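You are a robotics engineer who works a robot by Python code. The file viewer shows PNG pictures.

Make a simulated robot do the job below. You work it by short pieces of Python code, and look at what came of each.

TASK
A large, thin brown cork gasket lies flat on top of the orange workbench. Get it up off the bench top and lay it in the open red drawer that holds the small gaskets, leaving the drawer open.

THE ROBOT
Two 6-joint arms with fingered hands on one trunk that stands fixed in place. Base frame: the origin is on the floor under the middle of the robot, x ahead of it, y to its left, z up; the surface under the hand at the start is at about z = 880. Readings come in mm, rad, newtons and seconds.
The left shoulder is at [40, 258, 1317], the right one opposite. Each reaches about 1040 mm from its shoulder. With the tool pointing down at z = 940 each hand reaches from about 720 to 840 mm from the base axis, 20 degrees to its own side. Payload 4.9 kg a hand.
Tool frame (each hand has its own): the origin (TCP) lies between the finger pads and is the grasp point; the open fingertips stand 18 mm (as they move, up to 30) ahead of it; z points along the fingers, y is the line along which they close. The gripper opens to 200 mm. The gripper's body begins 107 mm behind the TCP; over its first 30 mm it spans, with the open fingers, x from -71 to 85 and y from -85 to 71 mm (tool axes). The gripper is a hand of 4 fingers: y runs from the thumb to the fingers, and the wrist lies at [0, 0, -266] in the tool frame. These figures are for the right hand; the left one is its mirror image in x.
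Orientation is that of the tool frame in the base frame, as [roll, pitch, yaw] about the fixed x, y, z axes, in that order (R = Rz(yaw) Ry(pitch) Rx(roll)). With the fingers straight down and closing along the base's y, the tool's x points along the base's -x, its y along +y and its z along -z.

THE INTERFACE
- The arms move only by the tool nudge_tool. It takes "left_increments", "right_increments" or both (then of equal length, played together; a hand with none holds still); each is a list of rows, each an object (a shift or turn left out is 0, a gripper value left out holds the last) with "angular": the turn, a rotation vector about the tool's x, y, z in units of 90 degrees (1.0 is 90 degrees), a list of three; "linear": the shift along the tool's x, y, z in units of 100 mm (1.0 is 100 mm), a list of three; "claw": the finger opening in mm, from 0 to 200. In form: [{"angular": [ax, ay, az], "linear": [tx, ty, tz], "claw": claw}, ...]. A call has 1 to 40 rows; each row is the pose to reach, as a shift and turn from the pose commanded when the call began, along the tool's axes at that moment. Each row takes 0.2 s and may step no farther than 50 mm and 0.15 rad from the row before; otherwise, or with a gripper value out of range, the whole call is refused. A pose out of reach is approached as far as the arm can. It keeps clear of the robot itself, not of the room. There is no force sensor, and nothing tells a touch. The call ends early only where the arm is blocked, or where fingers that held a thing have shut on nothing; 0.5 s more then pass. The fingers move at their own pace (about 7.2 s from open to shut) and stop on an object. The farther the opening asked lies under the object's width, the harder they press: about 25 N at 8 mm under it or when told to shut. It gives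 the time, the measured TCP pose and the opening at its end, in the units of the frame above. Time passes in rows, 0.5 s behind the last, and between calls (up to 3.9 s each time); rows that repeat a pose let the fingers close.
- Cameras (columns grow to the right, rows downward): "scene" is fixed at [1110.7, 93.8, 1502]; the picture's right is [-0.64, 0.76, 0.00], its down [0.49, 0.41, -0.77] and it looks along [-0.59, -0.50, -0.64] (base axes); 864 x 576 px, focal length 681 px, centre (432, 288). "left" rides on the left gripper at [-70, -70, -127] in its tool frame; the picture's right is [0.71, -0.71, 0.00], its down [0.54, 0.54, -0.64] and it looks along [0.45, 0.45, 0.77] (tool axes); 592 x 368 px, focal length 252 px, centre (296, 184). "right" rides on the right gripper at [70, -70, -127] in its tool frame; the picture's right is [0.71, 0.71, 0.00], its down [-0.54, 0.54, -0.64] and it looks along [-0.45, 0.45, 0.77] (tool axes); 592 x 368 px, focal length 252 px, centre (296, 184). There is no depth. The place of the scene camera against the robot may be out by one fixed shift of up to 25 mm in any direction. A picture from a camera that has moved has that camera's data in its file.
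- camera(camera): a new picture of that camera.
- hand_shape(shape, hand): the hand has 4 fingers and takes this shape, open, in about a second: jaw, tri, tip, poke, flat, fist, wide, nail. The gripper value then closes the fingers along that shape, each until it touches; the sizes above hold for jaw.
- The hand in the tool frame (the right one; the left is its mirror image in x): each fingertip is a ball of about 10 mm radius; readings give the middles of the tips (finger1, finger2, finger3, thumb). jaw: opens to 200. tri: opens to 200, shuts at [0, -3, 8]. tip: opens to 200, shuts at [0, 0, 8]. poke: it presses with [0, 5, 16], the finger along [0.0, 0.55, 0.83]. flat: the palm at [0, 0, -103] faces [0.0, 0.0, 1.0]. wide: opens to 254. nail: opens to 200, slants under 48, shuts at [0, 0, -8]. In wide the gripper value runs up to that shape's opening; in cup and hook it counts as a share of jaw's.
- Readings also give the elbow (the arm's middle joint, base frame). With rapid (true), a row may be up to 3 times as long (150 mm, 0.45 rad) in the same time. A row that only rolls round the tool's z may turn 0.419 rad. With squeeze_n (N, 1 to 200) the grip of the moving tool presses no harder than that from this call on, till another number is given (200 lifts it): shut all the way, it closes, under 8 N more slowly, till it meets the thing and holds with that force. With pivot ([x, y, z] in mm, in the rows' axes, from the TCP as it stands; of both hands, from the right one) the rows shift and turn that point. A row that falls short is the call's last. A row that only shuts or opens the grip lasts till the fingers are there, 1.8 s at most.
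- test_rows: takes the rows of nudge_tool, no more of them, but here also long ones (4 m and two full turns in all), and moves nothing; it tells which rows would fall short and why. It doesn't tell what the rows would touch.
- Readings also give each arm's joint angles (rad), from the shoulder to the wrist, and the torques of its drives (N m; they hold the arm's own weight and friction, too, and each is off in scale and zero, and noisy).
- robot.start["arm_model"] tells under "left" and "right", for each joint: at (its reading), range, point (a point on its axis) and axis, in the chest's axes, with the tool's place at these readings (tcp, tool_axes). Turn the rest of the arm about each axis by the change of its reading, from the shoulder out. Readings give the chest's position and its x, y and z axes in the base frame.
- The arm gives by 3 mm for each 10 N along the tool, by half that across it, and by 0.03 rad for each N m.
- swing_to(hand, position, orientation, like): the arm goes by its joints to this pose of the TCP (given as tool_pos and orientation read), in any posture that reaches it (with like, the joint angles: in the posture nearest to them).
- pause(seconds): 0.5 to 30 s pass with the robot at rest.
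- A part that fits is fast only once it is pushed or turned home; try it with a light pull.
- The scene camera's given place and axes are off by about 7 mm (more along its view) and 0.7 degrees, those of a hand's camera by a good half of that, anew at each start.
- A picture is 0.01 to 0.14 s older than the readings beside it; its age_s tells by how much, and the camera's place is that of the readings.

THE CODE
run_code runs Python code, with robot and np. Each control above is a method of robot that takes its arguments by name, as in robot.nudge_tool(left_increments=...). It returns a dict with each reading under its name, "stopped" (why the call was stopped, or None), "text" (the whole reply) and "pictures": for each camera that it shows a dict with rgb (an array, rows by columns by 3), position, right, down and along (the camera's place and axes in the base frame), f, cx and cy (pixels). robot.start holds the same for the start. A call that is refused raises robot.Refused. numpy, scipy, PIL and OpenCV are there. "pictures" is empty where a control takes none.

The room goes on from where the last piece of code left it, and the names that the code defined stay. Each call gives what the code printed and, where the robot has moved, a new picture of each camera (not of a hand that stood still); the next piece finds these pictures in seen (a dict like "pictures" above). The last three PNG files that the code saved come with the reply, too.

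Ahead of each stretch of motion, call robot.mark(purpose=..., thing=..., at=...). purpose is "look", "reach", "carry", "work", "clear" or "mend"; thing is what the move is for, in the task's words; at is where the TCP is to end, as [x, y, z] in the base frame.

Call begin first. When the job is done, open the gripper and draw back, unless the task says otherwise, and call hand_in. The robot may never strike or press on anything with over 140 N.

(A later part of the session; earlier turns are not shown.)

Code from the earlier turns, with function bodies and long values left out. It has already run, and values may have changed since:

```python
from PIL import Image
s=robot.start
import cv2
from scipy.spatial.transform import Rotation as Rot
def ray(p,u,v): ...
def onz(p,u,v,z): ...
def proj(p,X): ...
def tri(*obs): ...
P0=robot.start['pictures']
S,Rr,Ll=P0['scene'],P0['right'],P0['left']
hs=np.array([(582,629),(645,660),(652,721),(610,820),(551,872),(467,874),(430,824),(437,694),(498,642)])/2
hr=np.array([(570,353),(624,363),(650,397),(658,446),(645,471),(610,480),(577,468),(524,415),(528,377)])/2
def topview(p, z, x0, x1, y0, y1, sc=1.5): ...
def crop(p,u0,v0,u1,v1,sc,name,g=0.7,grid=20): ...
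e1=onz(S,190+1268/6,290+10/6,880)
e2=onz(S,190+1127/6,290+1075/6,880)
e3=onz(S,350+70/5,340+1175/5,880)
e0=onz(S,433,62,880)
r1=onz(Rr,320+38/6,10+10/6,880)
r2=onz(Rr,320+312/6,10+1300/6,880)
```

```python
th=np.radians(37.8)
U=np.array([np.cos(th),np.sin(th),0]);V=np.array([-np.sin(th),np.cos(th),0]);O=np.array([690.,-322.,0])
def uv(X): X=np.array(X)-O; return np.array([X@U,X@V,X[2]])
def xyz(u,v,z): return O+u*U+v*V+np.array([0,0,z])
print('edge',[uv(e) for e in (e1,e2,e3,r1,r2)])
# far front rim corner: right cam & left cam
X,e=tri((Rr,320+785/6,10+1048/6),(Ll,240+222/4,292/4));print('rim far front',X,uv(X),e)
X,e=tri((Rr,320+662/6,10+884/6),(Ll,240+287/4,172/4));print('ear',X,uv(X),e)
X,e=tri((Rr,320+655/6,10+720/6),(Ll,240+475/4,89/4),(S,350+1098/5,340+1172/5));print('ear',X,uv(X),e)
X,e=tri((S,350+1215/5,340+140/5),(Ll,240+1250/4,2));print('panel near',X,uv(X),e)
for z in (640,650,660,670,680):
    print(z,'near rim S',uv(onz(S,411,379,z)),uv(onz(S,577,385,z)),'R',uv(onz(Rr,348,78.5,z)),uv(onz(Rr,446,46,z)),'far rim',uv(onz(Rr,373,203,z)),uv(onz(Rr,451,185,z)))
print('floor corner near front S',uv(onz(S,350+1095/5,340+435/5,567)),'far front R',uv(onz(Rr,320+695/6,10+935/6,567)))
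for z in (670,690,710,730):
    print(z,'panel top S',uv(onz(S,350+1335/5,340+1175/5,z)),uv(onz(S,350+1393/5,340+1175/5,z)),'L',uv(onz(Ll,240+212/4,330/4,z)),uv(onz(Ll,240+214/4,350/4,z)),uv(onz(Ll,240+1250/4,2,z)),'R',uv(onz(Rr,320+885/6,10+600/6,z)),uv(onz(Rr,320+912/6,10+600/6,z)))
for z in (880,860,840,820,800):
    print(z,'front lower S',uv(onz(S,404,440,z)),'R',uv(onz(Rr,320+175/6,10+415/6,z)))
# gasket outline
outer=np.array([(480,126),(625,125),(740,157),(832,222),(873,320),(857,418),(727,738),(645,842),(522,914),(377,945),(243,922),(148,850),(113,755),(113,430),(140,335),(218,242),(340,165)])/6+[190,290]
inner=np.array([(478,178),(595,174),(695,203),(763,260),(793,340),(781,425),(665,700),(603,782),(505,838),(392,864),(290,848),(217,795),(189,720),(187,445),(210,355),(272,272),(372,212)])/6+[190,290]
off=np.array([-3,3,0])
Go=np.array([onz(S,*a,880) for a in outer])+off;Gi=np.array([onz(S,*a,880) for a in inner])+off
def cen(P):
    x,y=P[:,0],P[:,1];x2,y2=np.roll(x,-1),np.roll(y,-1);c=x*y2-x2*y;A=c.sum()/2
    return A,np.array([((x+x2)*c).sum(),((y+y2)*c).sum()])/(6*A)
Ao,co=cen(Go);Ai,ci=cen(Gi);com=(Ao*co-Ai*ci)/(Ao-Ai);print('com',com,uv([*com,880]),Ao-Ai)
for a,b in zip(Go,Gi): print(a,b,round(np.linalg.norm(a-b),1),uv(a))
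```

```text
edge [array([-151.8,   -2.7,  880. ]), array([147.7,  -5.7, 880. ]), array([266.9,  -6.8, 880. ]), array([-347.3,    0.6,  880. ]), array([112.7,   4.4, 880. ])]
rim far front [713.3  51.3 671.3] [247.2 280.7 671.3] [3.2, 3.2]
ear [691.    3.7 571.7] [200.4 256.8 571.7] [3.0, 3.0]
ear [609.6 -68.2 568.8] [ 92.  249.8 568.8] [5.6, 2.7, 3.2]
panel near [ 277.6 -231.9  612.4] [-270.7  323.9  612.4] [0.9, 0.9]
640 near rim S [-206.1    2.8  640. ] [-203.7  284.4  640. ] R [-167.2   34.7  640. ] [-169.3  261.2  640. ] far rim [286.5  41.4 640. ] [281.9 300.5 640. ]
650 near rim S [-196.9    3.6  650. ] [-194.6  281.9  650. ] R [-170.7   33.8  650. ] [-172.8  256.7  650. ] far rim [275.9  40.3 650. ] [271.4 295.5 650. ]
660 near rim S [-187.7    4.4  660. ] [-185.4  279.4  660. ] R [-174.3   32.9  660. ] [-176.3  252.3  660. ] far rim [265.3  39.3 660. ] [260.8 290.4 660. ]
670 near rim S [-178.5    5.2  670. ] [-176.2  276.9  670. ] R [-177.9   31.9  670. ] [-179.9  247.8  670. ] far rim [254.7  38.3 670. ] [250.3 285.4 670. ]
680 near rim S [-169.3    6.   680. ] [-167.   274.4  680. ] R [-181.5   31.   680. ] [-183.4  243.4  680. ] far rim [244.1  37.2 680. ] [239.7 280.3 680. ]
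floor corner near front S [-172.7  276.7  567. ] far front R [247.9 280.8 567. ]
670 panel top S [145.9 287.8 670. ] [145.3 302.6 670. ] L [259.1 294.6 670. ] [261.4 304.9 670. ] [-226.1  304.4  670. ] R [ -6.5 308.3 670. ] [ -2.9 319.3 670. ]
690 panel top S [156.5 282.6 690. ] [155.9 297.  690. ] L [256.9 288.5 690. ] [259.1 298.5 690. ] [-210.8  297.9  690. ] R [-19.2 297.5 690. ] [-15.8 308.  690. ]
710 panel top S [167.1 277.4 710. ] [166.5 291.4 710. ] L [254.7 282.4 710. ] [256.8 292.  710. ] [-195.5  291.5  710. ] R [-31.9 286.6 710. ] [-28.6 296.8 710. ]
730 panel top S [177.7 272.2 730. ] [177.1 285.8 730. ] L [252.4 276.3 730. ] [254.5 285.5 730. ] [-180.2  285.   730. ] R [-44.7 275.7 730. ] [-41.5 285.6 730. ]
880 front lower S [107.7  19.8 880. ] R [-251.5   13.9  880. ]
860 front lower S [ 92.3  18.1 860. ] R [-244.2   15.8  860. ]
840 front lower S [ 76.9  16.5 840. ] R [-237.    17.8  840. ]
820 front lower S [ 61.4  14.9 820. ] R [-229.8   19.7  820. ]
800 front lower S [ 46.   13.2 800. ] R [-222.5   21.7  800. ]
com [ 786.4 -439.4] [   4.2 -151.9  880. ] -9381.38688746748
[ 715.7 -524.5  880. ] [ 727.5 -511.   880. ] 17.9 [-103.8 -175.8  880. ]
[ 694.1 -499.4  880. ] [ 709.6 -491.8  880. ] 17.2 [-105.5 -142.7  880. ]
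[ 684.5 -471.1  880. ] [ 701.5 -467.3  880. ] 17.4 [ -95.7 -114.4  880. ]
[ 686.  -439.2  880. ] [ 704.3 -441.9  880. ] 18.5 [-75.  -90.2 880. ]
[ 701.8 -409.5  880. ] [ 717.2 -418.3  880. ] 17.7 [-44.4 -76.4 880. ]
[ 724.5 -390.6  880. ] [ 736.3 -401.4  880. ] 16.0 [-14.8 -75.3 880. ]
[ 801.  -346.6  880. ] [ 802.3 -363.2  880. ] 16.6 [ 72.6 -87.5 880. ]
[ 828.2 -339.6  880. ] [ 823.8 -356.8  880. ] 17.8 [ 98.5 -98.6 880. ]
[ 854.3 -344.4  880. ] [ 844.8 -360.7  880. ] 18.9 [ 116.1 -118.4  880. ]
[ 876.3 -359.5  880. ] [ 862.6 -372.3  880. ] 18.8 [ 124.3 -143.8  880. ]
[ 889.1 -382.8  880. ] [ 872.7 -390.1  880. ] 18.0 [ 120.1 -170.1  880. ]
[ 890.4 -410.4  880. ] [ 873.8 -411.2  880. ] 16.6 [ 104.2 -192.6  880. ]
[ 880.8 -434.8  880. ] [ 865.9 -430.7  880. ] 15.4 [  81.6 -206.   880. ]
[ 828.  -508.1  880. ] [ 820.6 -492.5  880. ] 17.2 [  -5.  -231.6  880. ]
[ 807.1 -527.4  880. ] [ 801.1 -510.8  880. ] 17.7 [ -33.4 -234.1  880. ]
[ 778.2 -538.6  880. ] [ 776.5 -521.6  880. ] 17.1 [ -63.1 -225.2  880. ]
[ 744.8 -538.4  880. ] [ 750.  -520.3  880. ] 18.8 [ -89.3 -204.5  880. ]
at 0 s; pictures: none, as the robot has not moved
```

```python
def Rm(o): return Rot.from_euler('xyz',o).as_matrix()
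def Rdown(yaw_deg): return Rm([np.pi,0,np.radians(yaw_deg)])
cur_p=np.array(s['right_tool_pos']);cur_R=Rm(s['right_orientation'])
def row(p,R,p0,R0,claw=None):
    r={'linear':(R0.T@(np.array(p)-p0)/100).tolist(),'angular':(Rot.from_matrix(R0.T@R).as_rotvec()/(np.pi/2)).tolist()}
    if claw is not None: r['claw']=float(claw)
    return r
g=np.array([753.8,-382.6,880])
def test(poses):
    r=robot.test_rows(right_increments=[row(p,R,cur_p,cur_R) for p,R in poses]);print(r['text'])
test([(g+[0,0,90],Rdown(210)),(g+[0,0,0],Rdown(210)),(g+[0,0,60],Rdown(210)),(xyz(10,205,940),Rdown(215)),(xyz(10,205,570),Rdown(215))])
am=s['arm_model'];chest=np.array(s['chest position'])
def fk(q,side='right'):
    m=am[side];R=np.eye(3);t=np.zeros(3);pts=[]
    for i in range(7):
        a=np.array(m['axis'][i]);p=np.array(m['point'][i]);pts.append(R@p+t+chest)
        if np.linalg.norm(a)<.5: continue
        Ri=Rot.from_rotvec(a/np.linalg.norm(a)*(q[i]-m['at'][i])).as_matrix()
        t=t+R@(p-Ri@p);R=R@Ri
    return R@np.array(m['tcp'])+t+chest,R@np.array(m['tool_axes']).T,np.array(pts)
from scipy.optimize import least_squares
def ik(p,R,q0,side='right'):
    idx=[0,1,3,4,5,6];rg=np.array(am[side]['range'])[idx]
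    def f(x):
        q=np.zeros(7);q[idx]=x;a,B,_=fk(q,side)
        return np.r_[a-p,300*Rot.from_matrix(B@R.T).as_rotvec()]
    r=least_squares(f,np.clip(np.array(q0)[idx],rg[:,0]+1e-4,rg[:,1]-1e-4),bounds=(rg[:,0],rg[:,1]))
    q=np.zeros(7);q[idx]=r.x;return q,np.linalg.norm(r.fun)
q=np.array(s['right_joint angles'])
way=[(cur_p,154.9),(g+[0,0,90],210),(g,210),(g+[0,0,60],210),(xyz(10,205,940),215),(xyz(10,205,760),215),(xyz(10,205,570),215)]
for (a,ya),(b,yb) in zip(way[:-1],way[1:]):
    for t in np.linspace(0,1,7)[1:]:
        q,e=ik(a+(b-a)*t,Rdown(ya+(yb-ya)*t),q)
        if t in (0.5,1): print(a+(b-a)*t,[round(x,2) for x in q],round(e,1),'elbow',fk(q)[2][3],uv(fk(q)[2][3]))
print(uv(s['left_tool_pos']),[uv(np.array(s['left_tool_pos'])+Rm(s['left_orientation'])@np.array(f)) for f in s['left_fingertips']])
```

```text
right hand would fall short: row 1, 2, 3, 4, 5 (row 1: joint 2, 4 at its end (1 is at the shoulder); short by 222.0 mm and 0.576 rad; another posture of the arm reaches the last pose)
right fingertips at the last pose, as now bent (base frame): [[484.0, -218.0, 562.0], [511.0, -66.0, 562.0], [663.0, -93.0, 562.0], [636.0, -245.0, 562.0]]
[ 619.3 -467.4 1062.8] [np.float64(-0.66), np.float64(2.57), np.float64(0.0), np.float64(1.56), np.float64(2.86), np.float64(-1.02), np.float64(-1.36)] 24.7 elbow [ 256.2 -461.8 1545.3] [-428.5  155.4 1545.3]
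[ 753.8 -382.6  970. ] [np.float64(-0.8), np.float64(2.57), np.float64(0.0), np.float64(1.6), np.float64(2.86), np.float64(-0.55), np.float64(-2.08)] 152.4 elbow [ 286.3 -461.8 1512.2] [-404.7  136.9 1512.2]
[ 753.8 -382.6  925. ] [np.float64(-0.87), np.float64(2.57), np.float64(0.0), np.float64(1.59), np.float64(2.86), np.float64(-0.47), np.float64(-2.12)] 158.0 elbow [ 299.4 -461.8 1494.4] [-394.3  128.9 1494.4]
[ 753.8 -382.6  880. ] [np.float64(-0.94), np.float64(2.57), np.float64(0.0), np.float64(1.59), np.float64(2.86), np.float64(-0.4), np.float64(-2.17)] 166.0 elbow [ 311.  -461.8 1476.2] [-385.2  121.8 1476.2]
[ 753.8 -382.6  910. ] [np.float64(-0.89), np.float64(2.57), np.float64(0.0), np.float64(1.59), np.float64(2.86), np.float64(-0.45), np.float64(-2.14)] 160.4 elbow [ 303.5 -461.8 1488.3] [-391.1  126.4 1488.3]
[ 753.8 -382.6  940. ] [np.float64(-0.85), np.float64(2.57), np.float64(0.0), np.float64(1.6), np.float64(2.86), np.float64(-0.5), np.float64(-2.11)] 155.9 elbow [ 295.2 -461.8 1500.4] [-397.6  131.4 1500.4]
[ 663.  -268.2  940. ] [np.float64(-0.74), np.float64(2.57), np.float64(0.0), np.float64(1.87), np.float64(2.86), np.float64(-0.4), np.float64(-2.12)] 159.3 elbow [ 274.  -461.8 1526.9] [-414.4  144.5 1526.9]
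[ 572.3 -153.9  940. ] [np.float64(-0.65), np.float64(2.57), np.float64(0.0), np.float64(2.15), np.float64(2.8), np.float64(-0.23), np.float64(-2.13)] 186.4 elbow [ 254.3 -461.8 1547. ] [-430.   156.5 1547. ]
[ 572.3 -153.9  850. ] [np.float64(-0.83), np.float64(2.57), np.float64(0.0), np.float64(2.11), np.float64(2.86), np.float64(-0.06), np.float64(-2.33)] 200.9 elbow [ 292.2 -461.8 1504.6] [-400.1  133.3 1504.6]
[ 572.3 -153.9  760. ] [np.float64(-1.04), np.float64(2.57), np.float64(0.0), np.float64(2.0), np.float64(1.5), np.float64(0.14), np.float64(-1.12)] 222.4 elbow [ 325.2 -461.8 1448.7] [-373.9  113.1 1448.7]
[ 572.3 -153.9  665. ] [np.float64(-1.15), np.float64(2.57), np.float64(0.0), np.float64(1.94), np.float64(1.72), np.float64(0.2), np.float64(-1.4)] 255.2 elbow [ 338.6 -461.8 1414.6] [-363.4  104.9 1414.6]
[ 572.3 -153.9  570. ] [np.float64(-1.15), np.float64(2.57), np.float64(0.0), np.float64(1.95), np.float64(1.89), np.float64(0.16), np.float64(-1.55)] 309.5 elbow [ 338.6 -461.8 1414.6] [-363.4  104.9 1414.6]
[ 229.  218. 1096.] [array([ 278.4,  119.9, 1088.6]), array([ 327.3,  267.9, 1087.1]), array([ 178.6,  315.9, 1087.9]), array([ 130.7,  168.1, 1088.3])]
at 0 s; pictures: scene
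```

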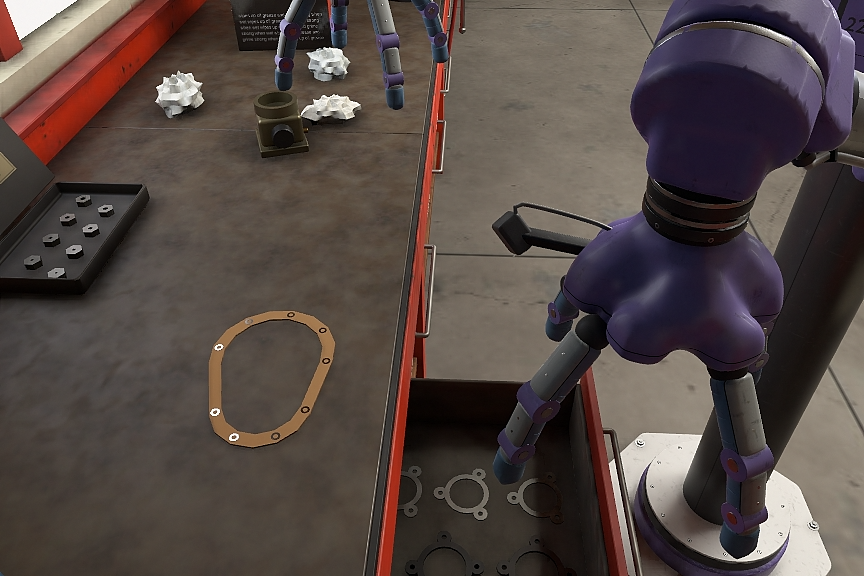

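```python
rng=np.random.default_rng(0)
def rotm(a,t):
    K=np.array([[0,-a[2],a[1]],[a[2],0,-a[0]],[-a[1],a[0],0]]);return np.eye(3)+np.sin(t)*K+(1-np.cos(t))*K@K
AM={k:dict(a=[np.array(a)/(np.linalg.norm(a) or 1) for a in m['axis']],p=np.array(m['point']),at=np.array(m['at']),tcp=np.array(m['tcp']),T=Rot.from_matrix(np.array(m['tool_axes']).T).as_matrix()) for k,m in am.items()}
def fk(q,side='right'):
    m=AM[side];R=np.eye(3);t=np.zeros(3);pts=[]
    for i in range(7):
        p=m['p'][i];pts.append(R@p+t+chest)
        if i==2: continue
        Ri=rotm(m['a'][i],q[i]-m['at'][i]);t=t+R@(p-Ri@p);R=R@Ri
    return R@m['tcp']+t+chest,R@m['T'],np.array(pts)
def fq(q): return '['+' '.join('%5.2f'%x for x in q)+']'
def allik(p,R,side='right',n=40):
    rg=np.array(am[side]['range']);sol=[]
    for k in range(n):
        q,e=ik(p,R,rg[:,0]+rng.random(7)*(rg[:,1]-rg[:,0]),side)
        if e<0.5 and not any(np.abs(q-x).max()<0.03 for x in sol): sol.append(q)
    return sol
for name,p,y in [('grasp',g,210),('grasp',g,30),('above',xyz(10,205,940),215),('in',xyz(10,205,580),215),('in',xyz(10,205,580),35)]:
    print(name,y)
    for q in allik(p,Rdown(y)): print('  ',fq(q),'elbow',fk(q)[2][3])
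```

```text
grasp 210
   [ 0.96  0.18  0.00  0.72  2.54  2.08  0.21] elbow [ 358.9 -325.3 1133.4]
   [ 0.96  0.18  0.00  0.72  0.81 -2.08 -1.53] elbow [ 358.9 -325.3 1133.4]
grasp 30
   [ 0.96  0.18  0.00  0.72  2.54  2.08 -2.93] elbow [ 358.9 -325.2 1133.4]
   [ 0.96  0.18  0.00  0.72  0.81 -2.08  1.61] elbow [ 358.9 -325.2 1133.4]
above 215
in 215
   [ 0.36 -0.16  0.00  0.93  2.53  1.54  0.61] elbow [ 200.5 -197.5  984.6]
   [ 0.36 -0.16  0.00  0.93  0.29 -1.54 -1.63] elbow [ 200.5 -197.4  984.6]
in 35
   [ 0.36 -0.16  0.00  0.93  2.53  1.54 -2.53] elbow [ 200.6 -197.4  984.6]
   [ 0.36 -0.16  0.00  0.93  0.29 -1.54  1.52] elbow [ 200.6 -197.4  984.6]
at 0 s; pictures: none, as the robot has not moved
```

```python
qB=np.array([0.96,.18,0,.72,.81,-2.08,-1.53])
for v in (190,210):
  for z in (940,900,850,800,750,700,650,585):
    out=[]
    for u in (-30,10,50,90,120):
        q,e=ik(xyz(u,v,z),Rdown(215),qB);out.append('%5.1f(q2 %5.2f q6 %5.2f)'%(e,q[1],q[5]))
    print(v,z,*out)
q0=np.array(s['right_joint angles']);q1,e=ik(g+[0,0,110],Rdown(210),qB);print(fq(q1),e)
for t in np.linspace(0,1,9):
    a,B,pts=fk(q0+(q1-q0)*t);print(a,np.round(B[:,2]*100),pts[3])
```

```text
190 940  38.0(q2 -0.31 q6 -2.86)  27.1(q2 -0.31 q6 -2.86)  13.4(q2 -0.30 q6 -2.86)   0.0(q2 -0.31 q6 -2.81)   0.0(q2 -0.31 q6 -2.66)
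190 900  16.0(q2 -0.24 q6 -2.86)   4.1(q2 -0.26 q6 -2.86)   0.0(q2 -0.28 q6 -2.74)   0.0(q2 -0.30 q6 -2.59)   0.0(q2 -0.30 q6 -2.48)
190 850   0.0(q2 -0.20 q6 -2.69)   0.0(q2 -0.24 q6 -2.59)   0.0(q2 -0.26 q6 -2.48)   0.0(q2 -0.28 q6 -2.38)   0.0(q2 -0.29 q6 -2.29)
190 800   0.0(q2 -0.18 q6 -2.43)   0.0(q2 -0.22 q6 -2.36)   0.0(q2 -0.25 q6 -2.28)   0.0(q2 -0.26 q6 -2.19)   0.0(q2 -0.27 q6 -2.11)
190 750   0.0(q2 -0.17 q6 -2.22)   0.0(q2 -0.20 q6 -2.17)   0.0(q2 -0.23 q6 -2.10)   0.0(q2 -0.25 q6 -2.01)   0.0(q2 -0.26 q6 -1.93)
190 700   0.0(q2 -0.15 q6 -2.04)   0.0(q2 -0.18 q6 -1.98)   0.0(q2 -0.21 q6 -1.92)   0.0(q2 -0.23 q6 -1.83)   0.0(q2 -0.24 q6 -1.74)
190 650   0.0(q2 -0.13 q6 -1.86)   0.0(q2 -0.17 q6 -1.80)   0.0(q2 -0.19 q6 -1.73)   0.0(q2 -0.21 q6 -1.63)   0.0(q2 -0.22 q6 -1.49)
190 585   0.0(q2 -0.12 q6 -1.62)   0.0(q2 -0.14 q6 -1.55)   0.0(q2 -0.17 q6 -1.45)   2.8(q2 -0.18 q6 -1.18)  20.8(q2 -0.20 q6 -1.15)
210 940  34.2(q2 -0.39 q6 -2.86)  25.3(q2 -0.37 q6 -2.86)  13.5(q2 -0.36 q6 -2.86)   0.0(q2 -0.35 q6 -2.83)   0.0(q2 -0.35 q6 -2.68)
210 900  14.3(q2 -0.30 q6 -2.86)   3.7(q2 -0.31 q6 -2.86)   0.0(q2 -0.33 q6 -2.74)   0.0(q2 -0.34 q6 -2.60)   0.0(q2 -0.34 q6 -2.50)
210 850   0.0(q2 -0.26 q6 -2.68)   0.0(q2 -0.29 q6 -2.58)   0.0(q2 -0.31 q6 -2.49)   0.0(q2 -0.32 q6 -2.39)   0.0(q2 -0.33 q6 -2.31)
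210 800   0.0(q2 -0.23 q6 -2.43)   0.0(q2 -0.27 q6 -2.36)   0.0(q2 -0.29 q6 -2.29)   0.0(q2 -0.30 q6 -2.20)   0.0(q2 -0.31 q6 -2.13)
210 750   0.0(q2 -0.21 q6 -2.22)   0.0(q2 -0.24 q6 -2.17)   0.0(q2 -0.27 q6 -2.10)   0.0(q2 -0.28 q6 -2.02)   0.0(q2 -0.29 q6 -1.95)
210 700   0.0(q2 -0.19 q6 -2.04)   0.0(q2 -0.22 q6 -1.99)   0.0(q2 -0.24 q6 -1.93)   0.0(q2 -0.26 q6 -1.84)   0.0(q2 -0.27 q6 -1.76)
210 650   0.0(q2 -0.17 q6 -1.86)   0.0(q2 -0.20 q6 -1.81)   0.0(q2 -0.22 q6 -1.74)   0.0(q2 -0.24 q6 -1.65)   0.0(q2 -0.25 q6 -1.54)
210 585   0.0(q2 -0.15 q6 -1.63)   0.0(q2 -0.17 q6 -1.57)   0.0(q2 -0.19 q6 -1.48)   0.0(q2 -0.21 q6 -1.28)  15.7(q2 -0.22 q6 -1.16)
[ 1.03  0.19  0.00  0.86  1.05 -2.45 -1.28] 4.794537592264749e-13
[ 484.5 -552.6 1156.1] [  -0.    0. -100.] [  92.3 -588.3 1486.9]
[ 504.2 -627.  1160. ] [ 13.  -1. -99.] [  69.7 -619.8 1411.7]
[ 518.9 -685.3 1139. ] [ 22.  -2. -98.] [  70.4 -631.7 1330.2]
[ 538.3 -716.8 1096.6] [ 26.  -1. -97.] [  94.9 -623.3 1252.2]
[ 569.1 -713.5 1043.4] [ 25.   1. -97.] [ 140.  -595.1 1187. ]
[ 612.7 -672.7  994.2] [ 21.   5. -98.] [ 199.1 -548.7 1142.1]
[ 664.1 -597.9  963.3] [ 14.   7. -99.] [ 263.7 -486.5 1122.1]
[ 714.5 -497.5  960.7] [   6.    7. -100.] [ 324. -412. 1128.]
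[ 753.8 -382.6  990. ] [  -0.    0. -100.] [ 370.7 -329.1 1157.2]
at 0 s; pictures: none, as the robot has not moved
```

```python
print('carb',onz(S,283,150,880),'box',onz(S,85,293,880),onz(S,150,195,880))
pre=g+[0,0,110]
robot.mark(purpose='reach',thing='large cork gasket',at=(g+[0,0,5]).tolist())
r=robot.hand_shape(shape='nail',hand='right');print(r['text'])
r=robot.swing_to(hand='right',position=pre.tolist(),orientation=[np.pi,0,np.radians(-150)],like=q1.tolist());print(r['text'])
```

```text
carb [ 406.2 -868.4  880. ] box [ 862.9 -758.3  880. ] [ 657.8 -919.2  880. ]
time: 0.9
left_tool_pos: [737.2, -9.4, 1096.0]
left_orientation: [3.141, 0.002, 2.7]
left_width: 199.9
left_shape: jaw
left_fingertips: [[-109.8, -0.3, 7.6], [0.0, 110.3, 9.0], [110.1, -0.6, 7.9], [-0.1, -110.2, 7.6]]
left_joint angles: [1.251, -0.391, 0.0, 0.691, 0.909, -2.571, 2.496]
left_joint torques: [29.63, -5.19, -4.73, 14.77, -0.14, 0.34, -0.3]
left_elbow: [377.3, 116.7, 1241.1]
right_tool_pos: [484.8, -552.3, 1155.7]
right_orientation: [3.14, -0.001, 2.703]
right_width: 200.1
right_shape: nail
right_fingertips: [[144.6, 0.9, -11.2], [0.2, 109.3, 8.5], [-144.2, -0.5, -11.7], [-0.1, -110.0, 7.8]]
right_joint angles: [-0.117, 2.058, 0.0, 1.754, 2.524, -1.639, -0.475]
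right_joint torques: [16.56, 21.77, -0.48, -5.06, 0.03, -0.07, -0.17]
right_elbow: [94.8, -586.6, 1488.6]
chest position: [-0.6, -0.5, 1317.2]
chest axes: [[1.0, 0.0, 0.0], [0.0, 1.0, 0.0], [0.0, 0.0, 1.0]]
time: 7.5
left_tool_pos: [737.3, -9.2, 1095.9]
left_orientation: [3.141, 0.002, 2.7]
left_width: 199.9
left_shape: jaw
left_fingertips: [[-109.8, -0.3, 7.6], [0.0, 110.3, 9.0], [110.1, -0.6, 7.9], [-0.1, -110.2, 7.6]]
left_joint angles: [1.251, -0.391, 0.0, 0.691, 0.909, -2.571, 2.496]
left_joint torques: [28.71, -5.87, -4.63, 15.65, -0.15, 0.35, -0.2]
left_elbow: [377.3, 116.7, 1241.1]
right_tool_pos: [754.3, -382.2, 990.4]
right_orientation: [-3.141, -0.003, -2.615]
right_width: 199.5
right_shape: nail
right_fingertips: [[145.9, -0.1, -12.8], [0.2, 109.3, 8.5], [-145.8, 0.5, -13.3], [-0.1, -110.0, 7.8]]
right_joint angles: [1.033, 0.19, 0.0, 0.862, 1.047, -2.45, -1.281]
right_joint torques: [36.36, 3.31, -0.77, 12.79, -0.03, -0.15, -0.16]
right_elbow: [373.7, -329.5, 1155.1]
chest position: [-0.5, -0.4, 1317.2]
chest axes: [[1.0, 0.0, -0.0001], [0.0, 1.0, -0.0001], [0.0001, 0.0001, 1.0]]
at 7 s; pictures: scene, right
```

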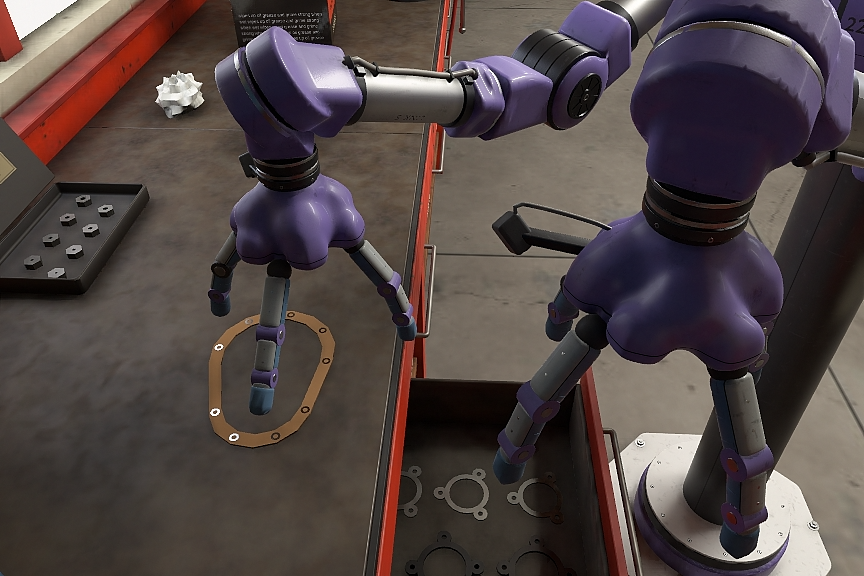

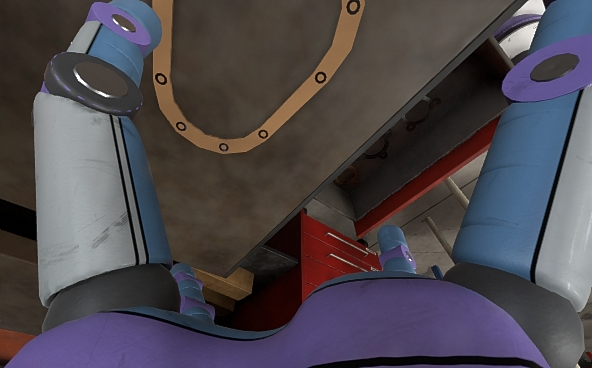

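```python
R1=seen['right'];S1=seen['scene']
crop(R1,130,0,400,170,5,'a.png',0.9)
def blob(p,u,v,rad):
    im=p['rgb'].astype(float)[...,0];u0,v0=int(u),int(v)
    ys,xs=np.mgrid[max(0,v0-rad):v0+rad+1,u0-rad:u0+rad+1];w=im[ys,xs]
    m=((xs+.5-u)**2+(ys+.5-v)**2<=rad**2);t=np.clip(np.percentile(w[m],80)*0.6-w,0,None)*m
    return (t*(xs+.5)).sum()/t.sum(),(t*(ys+.5)).sum()/t.sum()
h1=[(353.5,6.5),(320.5,77.5),(263.5,134),(224,147),(181.5,126.5),(161,79)]
for i,a in enumerate(h1):
    print(a,onz(R1,*a,880),onz(R1,*a,882),tri((R1,*a),(Rr,*hr[i+2])),tri((R1,*a),(S,*hs[i+2])))
Image.fromarray(topview(R1,881,680,920,-520,-280,4)).save('b.png')
crop(S1,180,200,440,460,4,'c.png',0.8)
```

```text
(353.5, 6.5) [ 690.6 -447.4  880. ] [ 690.9 -447.7  882. ] (array([ 692.1, -436.6,  927.7]), [17.7, 17.7]) (array([ 689.1, -443.9,  820.5]), [8.9, 8.9])
(320.5, 77.5) [ 725.7 -401.9  880. ] [ 725.7 -402.5  882. ] (array([ 723.6, -411.7,  954.6]), [13.6, 13.6]) (array([ 749.3, -394.8,  818.8]), [27.1, 27.1])
(263.5, 134) [ 795.2 -360.8  880. ] [ 794.6 -361.8  882. ] (array([ 778. , -388.4,  941.8]), [2.4, 2.4]) (array([ 822.3, -360.9,  856.3]), [23.6, 23.6])
(224, 147) [ 842.4 -356.8  880. ] [ 841.5 -357.8  882. ] (array([ 808.3, -403.8,  945.8]), [12.2, 12.2]) (array([ 864.5, -371.3,  883.3]), [26.6, 26.6])
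(181.5, 126.5) [ 874.3 -390.7  880. ] [ 873.1 -391.4  882. ] (array([ 861.2, -417.4,  895.7]), [19.8, 19.8]) (array([ 874.1, -406.4,  901.9]), [14.7, 14.7])
(161, 79) [ 866.9 -437.8  880. ] [ 865.7 -438.2  882. ] (array([ 931. , -459.4,  761.9]), [40.7, 40.7]) (array([ 835.1, -452.7,  945. ]), [6.7, 6.7])
at 7 s; pictures: a.png, b.png, c.png
```

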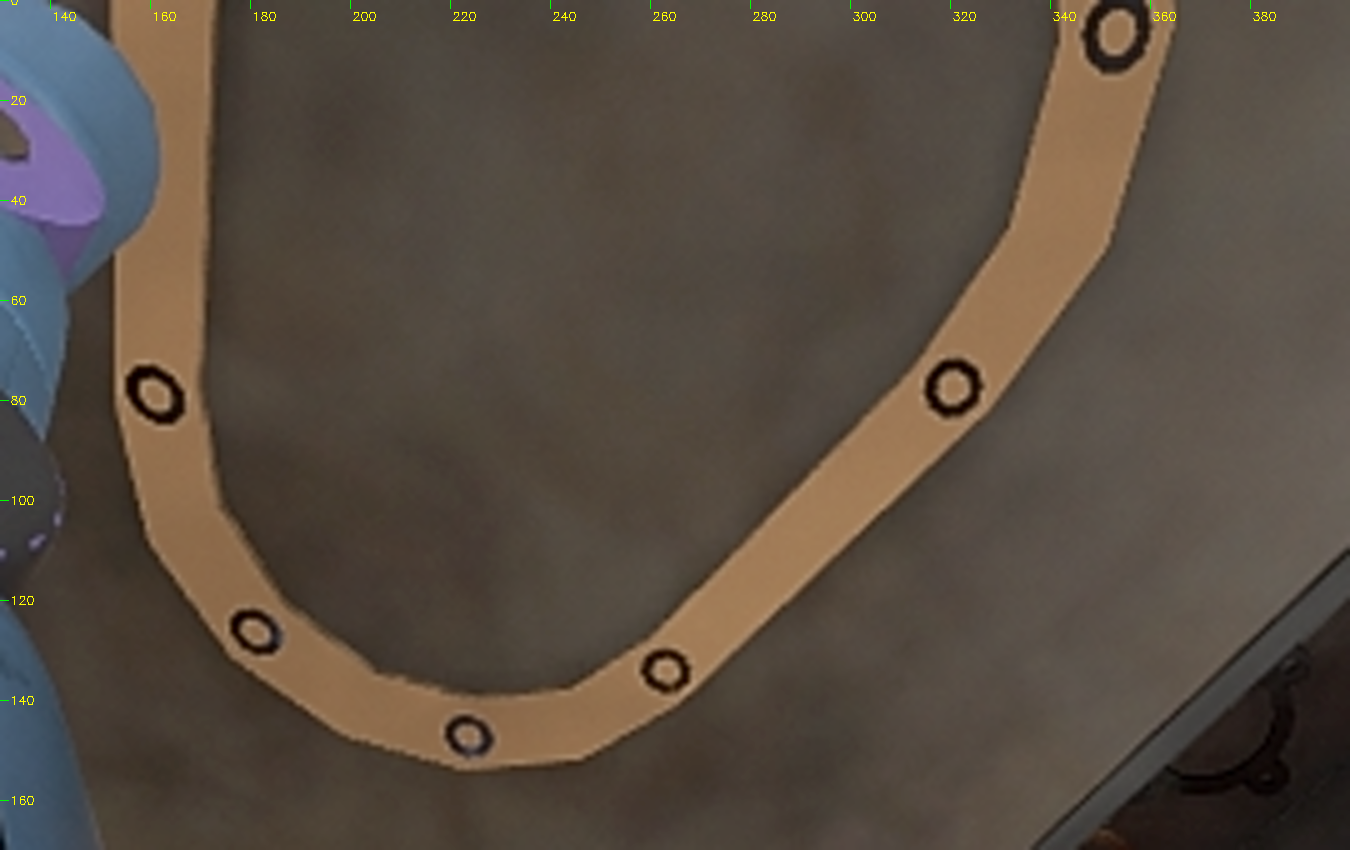

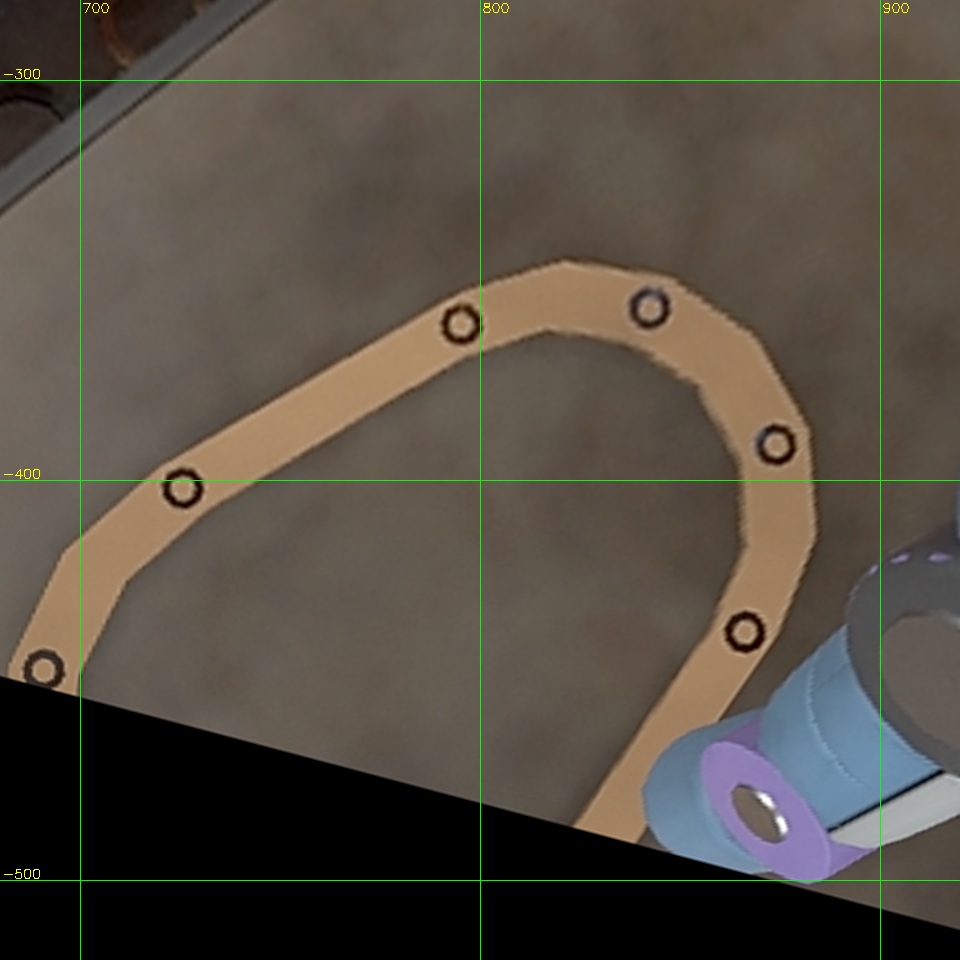

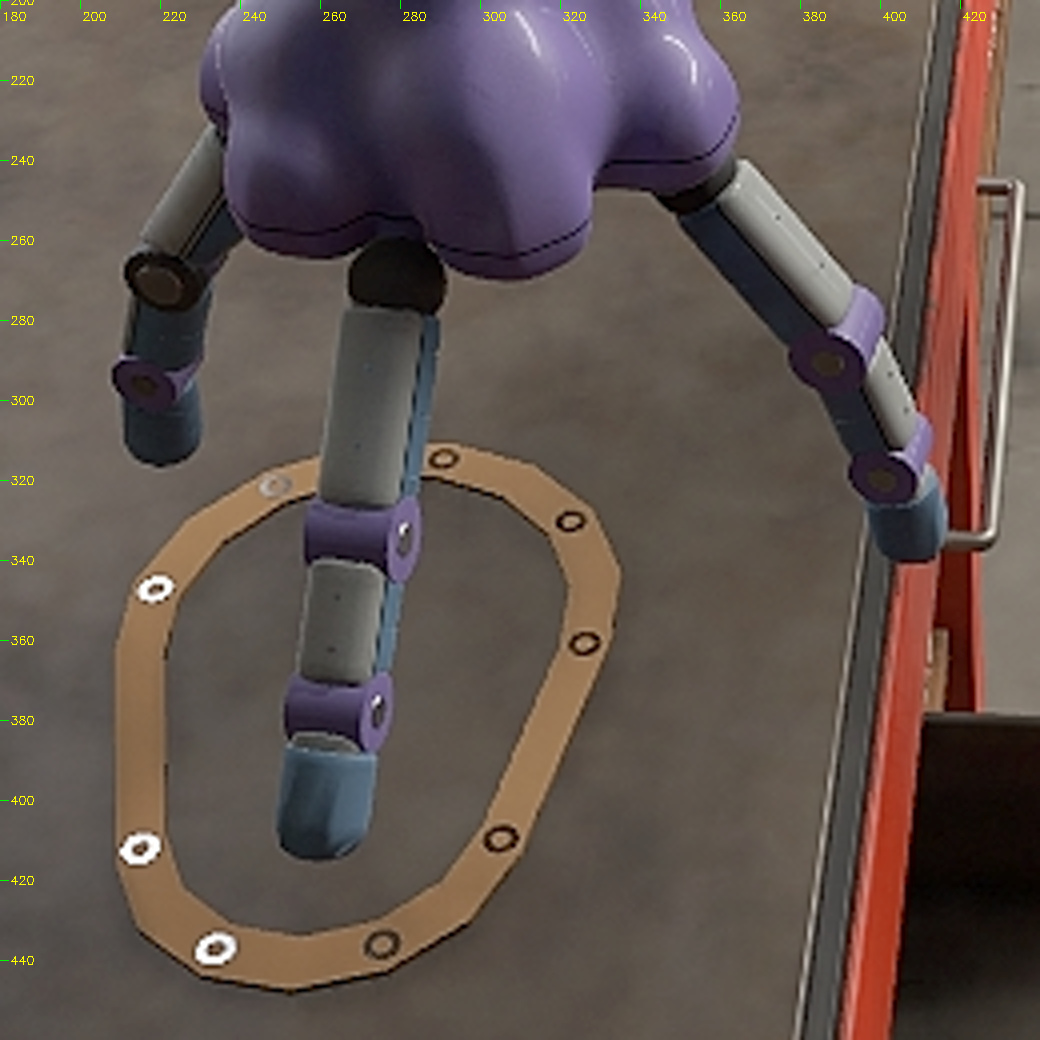

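```python
cmd={'p':pre.copy(),'R':Rdown(210)}
def show(r):
    print('stopped',r['stopped'],'t',r['time'])
    for k in ('right_tool_pos','right_orientation','right_width','right_fingertips','right_joint angles','right_joint torques'): print(' ',k,r[k])
def play(poses,**kw):
    rows=[row(p,R,cmd['p'],cmd['R'],c) for p,R,c in poses]
    r=robot.nudge_tool(right_increments=rows,**kw)
    if r['stopped'] is None: cmd['p']=np.array(poses[-1][0],float);cmd['R']=poses[-1][1]
    else: print(r['text']);cmd['p']=np.array(r['right_tool_pos']);cmd['R']=Rm(r['right_orientation'])
    show(r);return r
def line(p,R,n,claw=None,ease=True):
    out=[];rv=Rot.from_matrix(cmd['R'].T@R).as_rotvec()
    for t in np.linspace(0,1,n+1)[1:]:
        w=t*t*(3-2*t) if ease else t
        out.append((cmd['p']+(np.array(p)-cmd['p'])*w,cmd['R']@Rot.from_rotvec(rv*w).as_matrix(),claw))
    return out
g=np.array([750.5,-385.0,880])
robot.mark(purpose='reach',thing='large cork gasket',at=(g+[0,0,4]).tolist())
r=play(line(g+[0,0,30],Rdown(210),30,26))
```

```text
stopped None t 16.4
  right_tool_pos [750.3, -385.6, 911.3]
  right_orientation [-3.141, -0.003, -2.615]
  right_width 25.9
  right_fingertips [[145.9, -0.1, -12.8], [0.1, 22.1, -8.6], [-145.8, 0.5, -13.3], [-0.1, -22.9, -8.5]]
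  right_joint angles [0.956, 0.188, 0.0, 0.798, 0.887, -2.201, -1.454]
  right_joint torques [35.35, 3.86, -0.56, 14.14, 0.07, -0.08, -0.13]
at 16 s; pictures: scene, right
```

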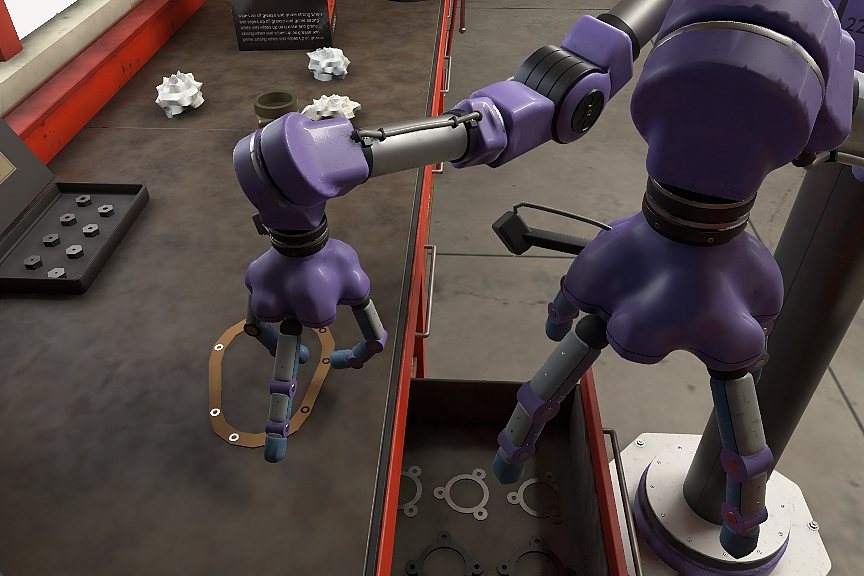

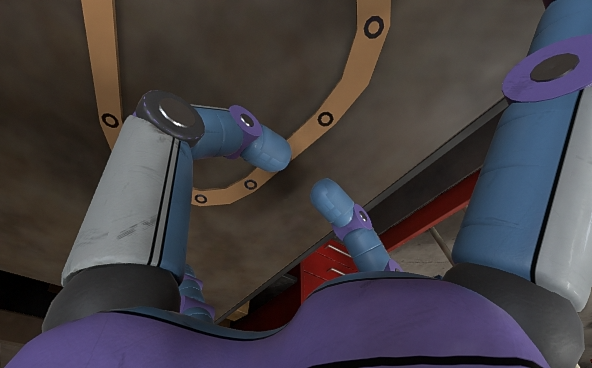

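```python
R2=seen['right'];S2=seen['scene'];r2_=r
h1=[blob(R1,*a,rad) for a,rad in zip([(353.2,6.8),(320.5,77.5),(263.3,134),(223.7,147),(181,126.5),(161,79)],(8,7,6,6,6,7))]
h2=[blob(R2,*a,rad) for a,rad in zip([(374,27),(325,119),(251,184.5),(201.5,199),(110,120.5)],(13,9,7,7,10))]
for i,j in [(0,0),(1,1),(2,2),(3,3),(5,4)]:
    print(np.array(h2[j]),onz(R2,*h2[j],882),tri((R1,*h1[i]),(R2,*h2[j])),tri((Rr,*hr[i+1]),(R2,*h2[j])),tri((S,*hs[i+1]),(R2,*h2[j])))
def tips(r): return np.array(r['right_tool_pos'])+np.array(r['right_fingertips'])@Rm(r['right_orientation']).T
print(proj(R2,tips(r)),proj(S2,tips(r)))
crop(R2,210,80,400,260,6,'a.png',0.8,10)
crop(S2,230,290,410,470,6,'b.png',0.8,10)
```

```text
[373.8  27. ] [ 689.5 -449.   882. ] (array([ 689.9, -447.9,  879.9]), [1.1, 1.1]) (array([ 689.6, -446.6,  885.1]), [3.0, 3.0]) (array([ 690.9, -448.8,  874.2]), [3.3, 3.3])
[325.6 118.8] [ 724.  -403.9  882. ] (array([ 724.8, -399.7,  873.5]), [0.8, 0.8]) (array([ 724.1, -401.6,  884.2]), [3.0, 3.0]) (array([ 727.3, -402.3,  874.9]), [3.7, 3.7])
[250.5 184.4] [ 793.5 -363.2  882. ] (array([ 796.7, -358.4,  875.3]), [0.3, 0.3]) (array([ 795.6, -358.5,  881.2]), [3.4, 3.4]) (array([ 799.8, -360.2,  875.1]), [3.9, 3.9])
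[200.9 199.1] [ 840.4 -358.9  882. ] (array([ 844.1, -355.4,  877.3]), [0.2, 0.2]) (array([ 844.7, -353.4,  880.2]), [3.5, 3.5]) (array([ 848.2, -356. ,  875.8]), [3.7, 3.7])
[110.1 120.5] [ 863.5 -439.9  882. ] (array([ 870.2, -437.4,  874.4]), [0.4, 0.4]) (array([ 838.5, -445.4,  909.3]), [1.8, 1.8]) (array([ 872.4, -439.3,  874.5]), [2.4, 2.4])
[[599.4 -44.1]
 [318.6 201.6]
 [176.2 278.6]
 [266.  161.7]] [[351.8 272.9]
 [338.3 352.1]
 [279.  444.9]
 [302.3 347.7]]
at 16 s; pictures: a.png, b.png
```

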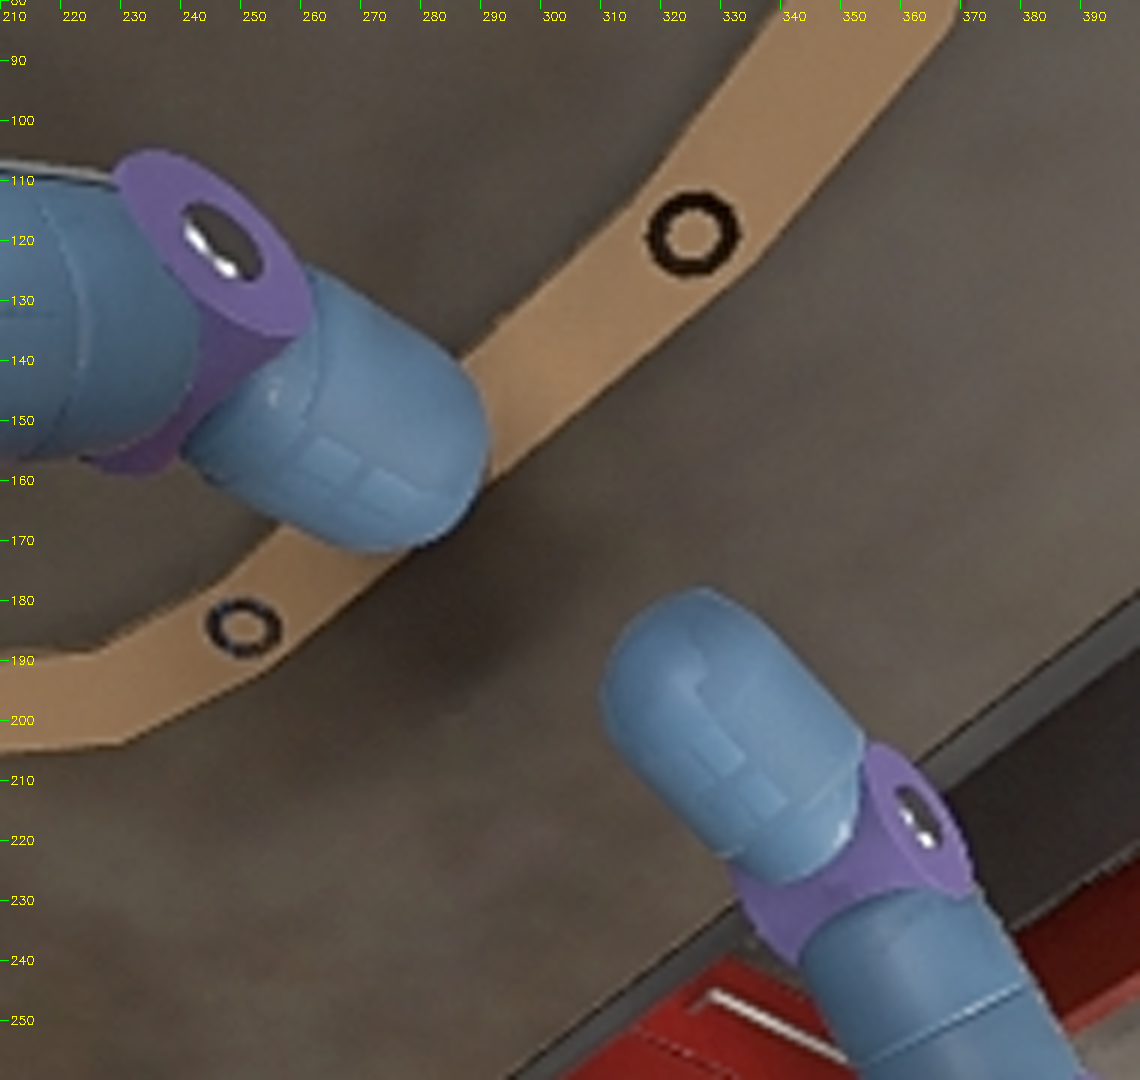

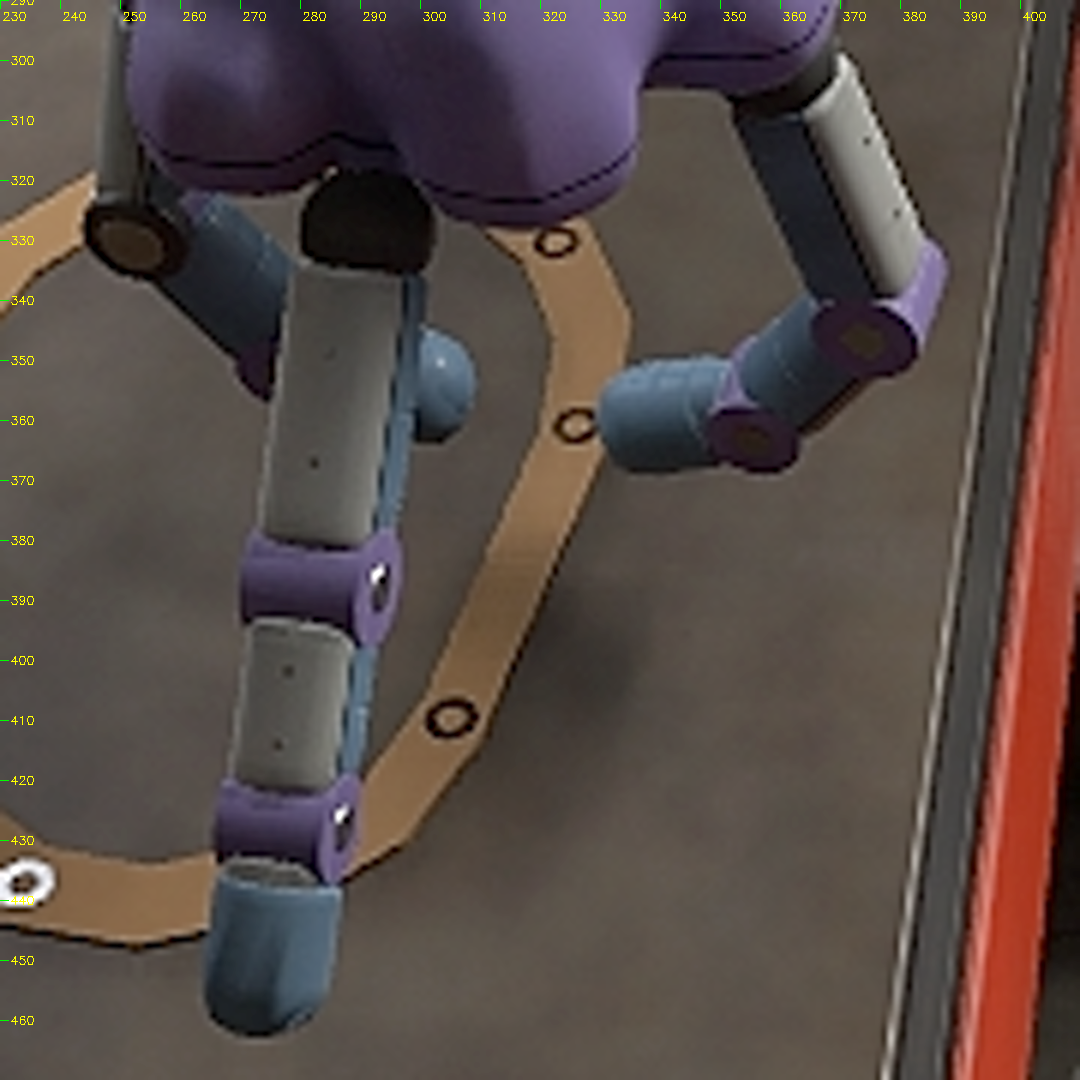

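```python
def adj(p,x):
    B=np.array([p['right'],p['down'],p['along']]).T;B2=B@Rot.from_rotvec(x[3:]).as_matrix()
    q=dict(p);q['position']=np.array(p['position'])+B@x[:3];q['right'],q['down'],q['along']=B2.T;return q
hs=np.array([(605,148),(796,242),(816,426),(691,718),(512,876),(264,883),(150,732),(173,343),(353,187)])/6+[190,290]
T2=tips(r2_)
T1=np.array([754.3,-382.2,990.4])+np.array([[145.9,-0.1,-12.8],[0.2,109.3,8.5],[-145.8,0.5,-13.3],[-0.1,-110.0,7.8]])@Rm([-3.141,-0.003,-2.615]).T
def res(x):
    xs,xr=x[:6],x[6:12];H=np.c_[x[13:].reshape(9,2),np.full(9,x[12])]
    o=[(proj(adj(S,xs),H)-hs)/.3,(proj(adj(Rr,xr),H)-hr)/1.0,(proj(adj(R1,xr),H[1:7])-np.array(h1))/.7,(proj(adj(R2,xr),H[[1,2,3,4,6]])-np.array(h2))/.7,
       (proj(adj(R2,xr),T2[[1,3]])-[(326.3,194.5),(273.5,154)])/1.0,
       (proj(adj(S,xs),T2[[1,2,3]])-[(338.7,359.3),(274.8,451.5),(300.3,354.3)])/1.0,
       (proj(adj(S,xs),T1[[1,2,3]])-[(406.7,331),(260.7,403),(220.3,307)])/1.5,
       xs[:3]/10,xs[3:]/.01,xr[:3]/4,xr[3:]/.006]
    return np.concatenate([np.ravel(a) for a in o])
x0=np.r_[np.zeros(12),882,np.array([onz(S,*a,882)[:2] for a in hs]).ravel()]
f=least_squares(res,x0);XS,XR=f.x[:6],f.x[6:12]
print(XS[:3],np.degrees(XS[3:]),XR[:3],np.degrees(XR[3:]),'z',f.x[12],'sd',np.sqrt(np.linalg.inv(f.jac.T@f.jac)[12,12]),'rms',np.sqrt(np.mean(f.fun**2)))
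H=np.c_[f.x[13:].reshape(9,2),np.full(9,f.x[12])];print(H)
Sa=adj(S,XS)
Go=np.array([onz(Sa,*a,f.x[12]) for a in outer]);Gi=np.array([onz(Sa,*a,f.x[12]) for a in inner])
Ao,co=cen(Go);Ai,ci=cen(Gi);com=np.r_[(Ao*co-Ai*ci)/(Ao-Ai),f.x[12]]
Rt=Rm(r2_['right_orientation']);pt=np.array(r2_['right_tool_pos'])
print('in tool frame: com',(com-pt)@Rt,'outer',(Go[[5,6]]-pt)@Rt,'inner',(Gi[[5,6]]-pt)@Rt)
```

```text
[ 6.  -0.9  7.4] [ 0.4 -0.4 -0.1] [-4.8  6.2 -1.3] [0.6 0.1 0.5] z 883.7311071739422 sd 0.7050803387017451 rms 0.6292412479875154
[[ 700.  -503.   883.7]
 [ 693.4 -446.6  883.7]
 [ 729.  -401.3  883.7]
 [ 799.2 -361.   883.7]
 [ 846.5 -357.5  883.7]
 [ 877.8 -391.7  883.7]
 [ 869.6 -438.7  883.7]
 [ 801.6 -525.1  883.7]
 [ 745.3 -535.9  883.7]]
in tool frame: com [  0.9 -68.   27.6] outer [[ 30.    4.9  27.7]
 [-58.2   5.2  27.4]] inner [[ 25.2 -10.2  27.7]
 [-51.1  -9.7  27.4]]
at 16 s; pictures: none, as the robot has not moved
```

```python
g=g+Rdown(210)@np.array([0.5,-2.2,0])
robot.mark(purpose='reach',thing='large cork gasket',at=g.tolist())
r=play(line(g+[0,0,0],Rdown(210),8,26))
```

```text
stopped None t 18.3
  right_tool_pos [750.8, -387.7, 881.5]
  right_orientation [-3.141, -0.001, -2.616]
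  right_width 25.9
  right_fingertips [[145.9, -0.1, -12.8], [0.5, 21.9, -7.7], [-145.8, 0.5, -13.3], [-0.1, -22.9, -8.5]]
  right_joint angles [0.944, 0.188, 0.0, 0.749, 0.827, -2.103, -1.518]
  right_joint torques [33.28, 2.52, -0.65, 12.73, 0.15, -0.11, -0.12]
at 18 s; pictures: scene, right
```

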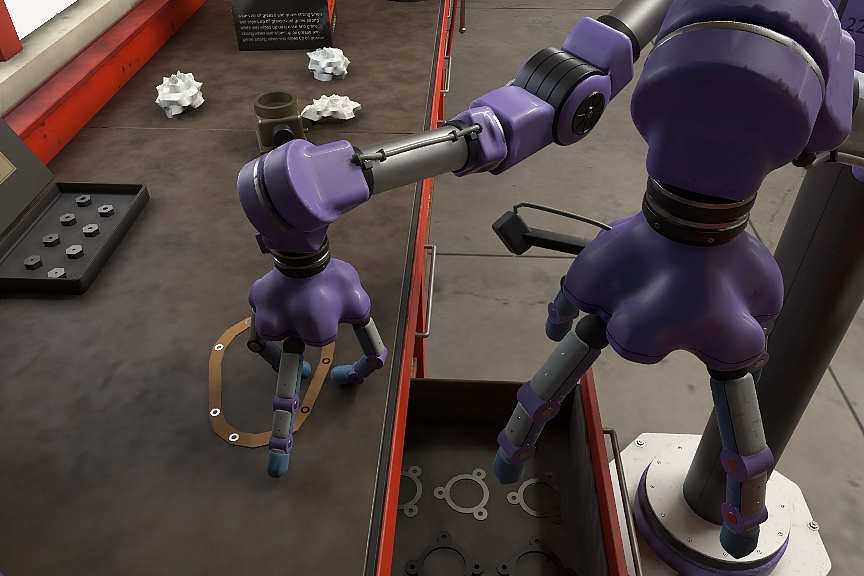

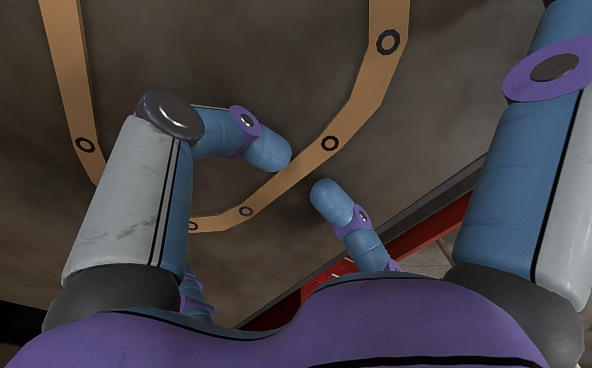

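```python
R3=seen['right'];S3=seen['scene'];r3_=r
h3=[blob(R3,*a,rad) for a,rad in zip([(388,42),(330,143.5),(245.5,211),(86,145)],(15,10,8,11))]
Ra=adj(R3,XR)
print(np.array(h3),proj(Ra,H[[1,2,3,6]]))
ff=least_squares(lambda d:(proj(Ra,H[[1,2,3,6]]+d)-np.array(h3)).ravel(),np.zeros(3));print(ff.x,ff.fun)
c=robot.camera(camera='right');print(c['text'])
crop(R3,210,80,400,260,6,'a.png',0.8,10)
crop(S3,270,330,390,420,10,'b.png',0.8,10)
```

```text
[[388.1  42. ]
 [330.1 143.1]
 [245.4 211.1]
 [ 85.3 145.1]] [[389.8  42.9]
 [331.  143.5]
 [246.7 211.6]
 [ 86.1 145.1]]
[ 0.6 -0.4 -0.3] [ 0.2  0.4 -0.3 -0.1  0.4  0.1 -0.2 -0.5]
taken
at 18 s; pictures: a.png, b.png
```

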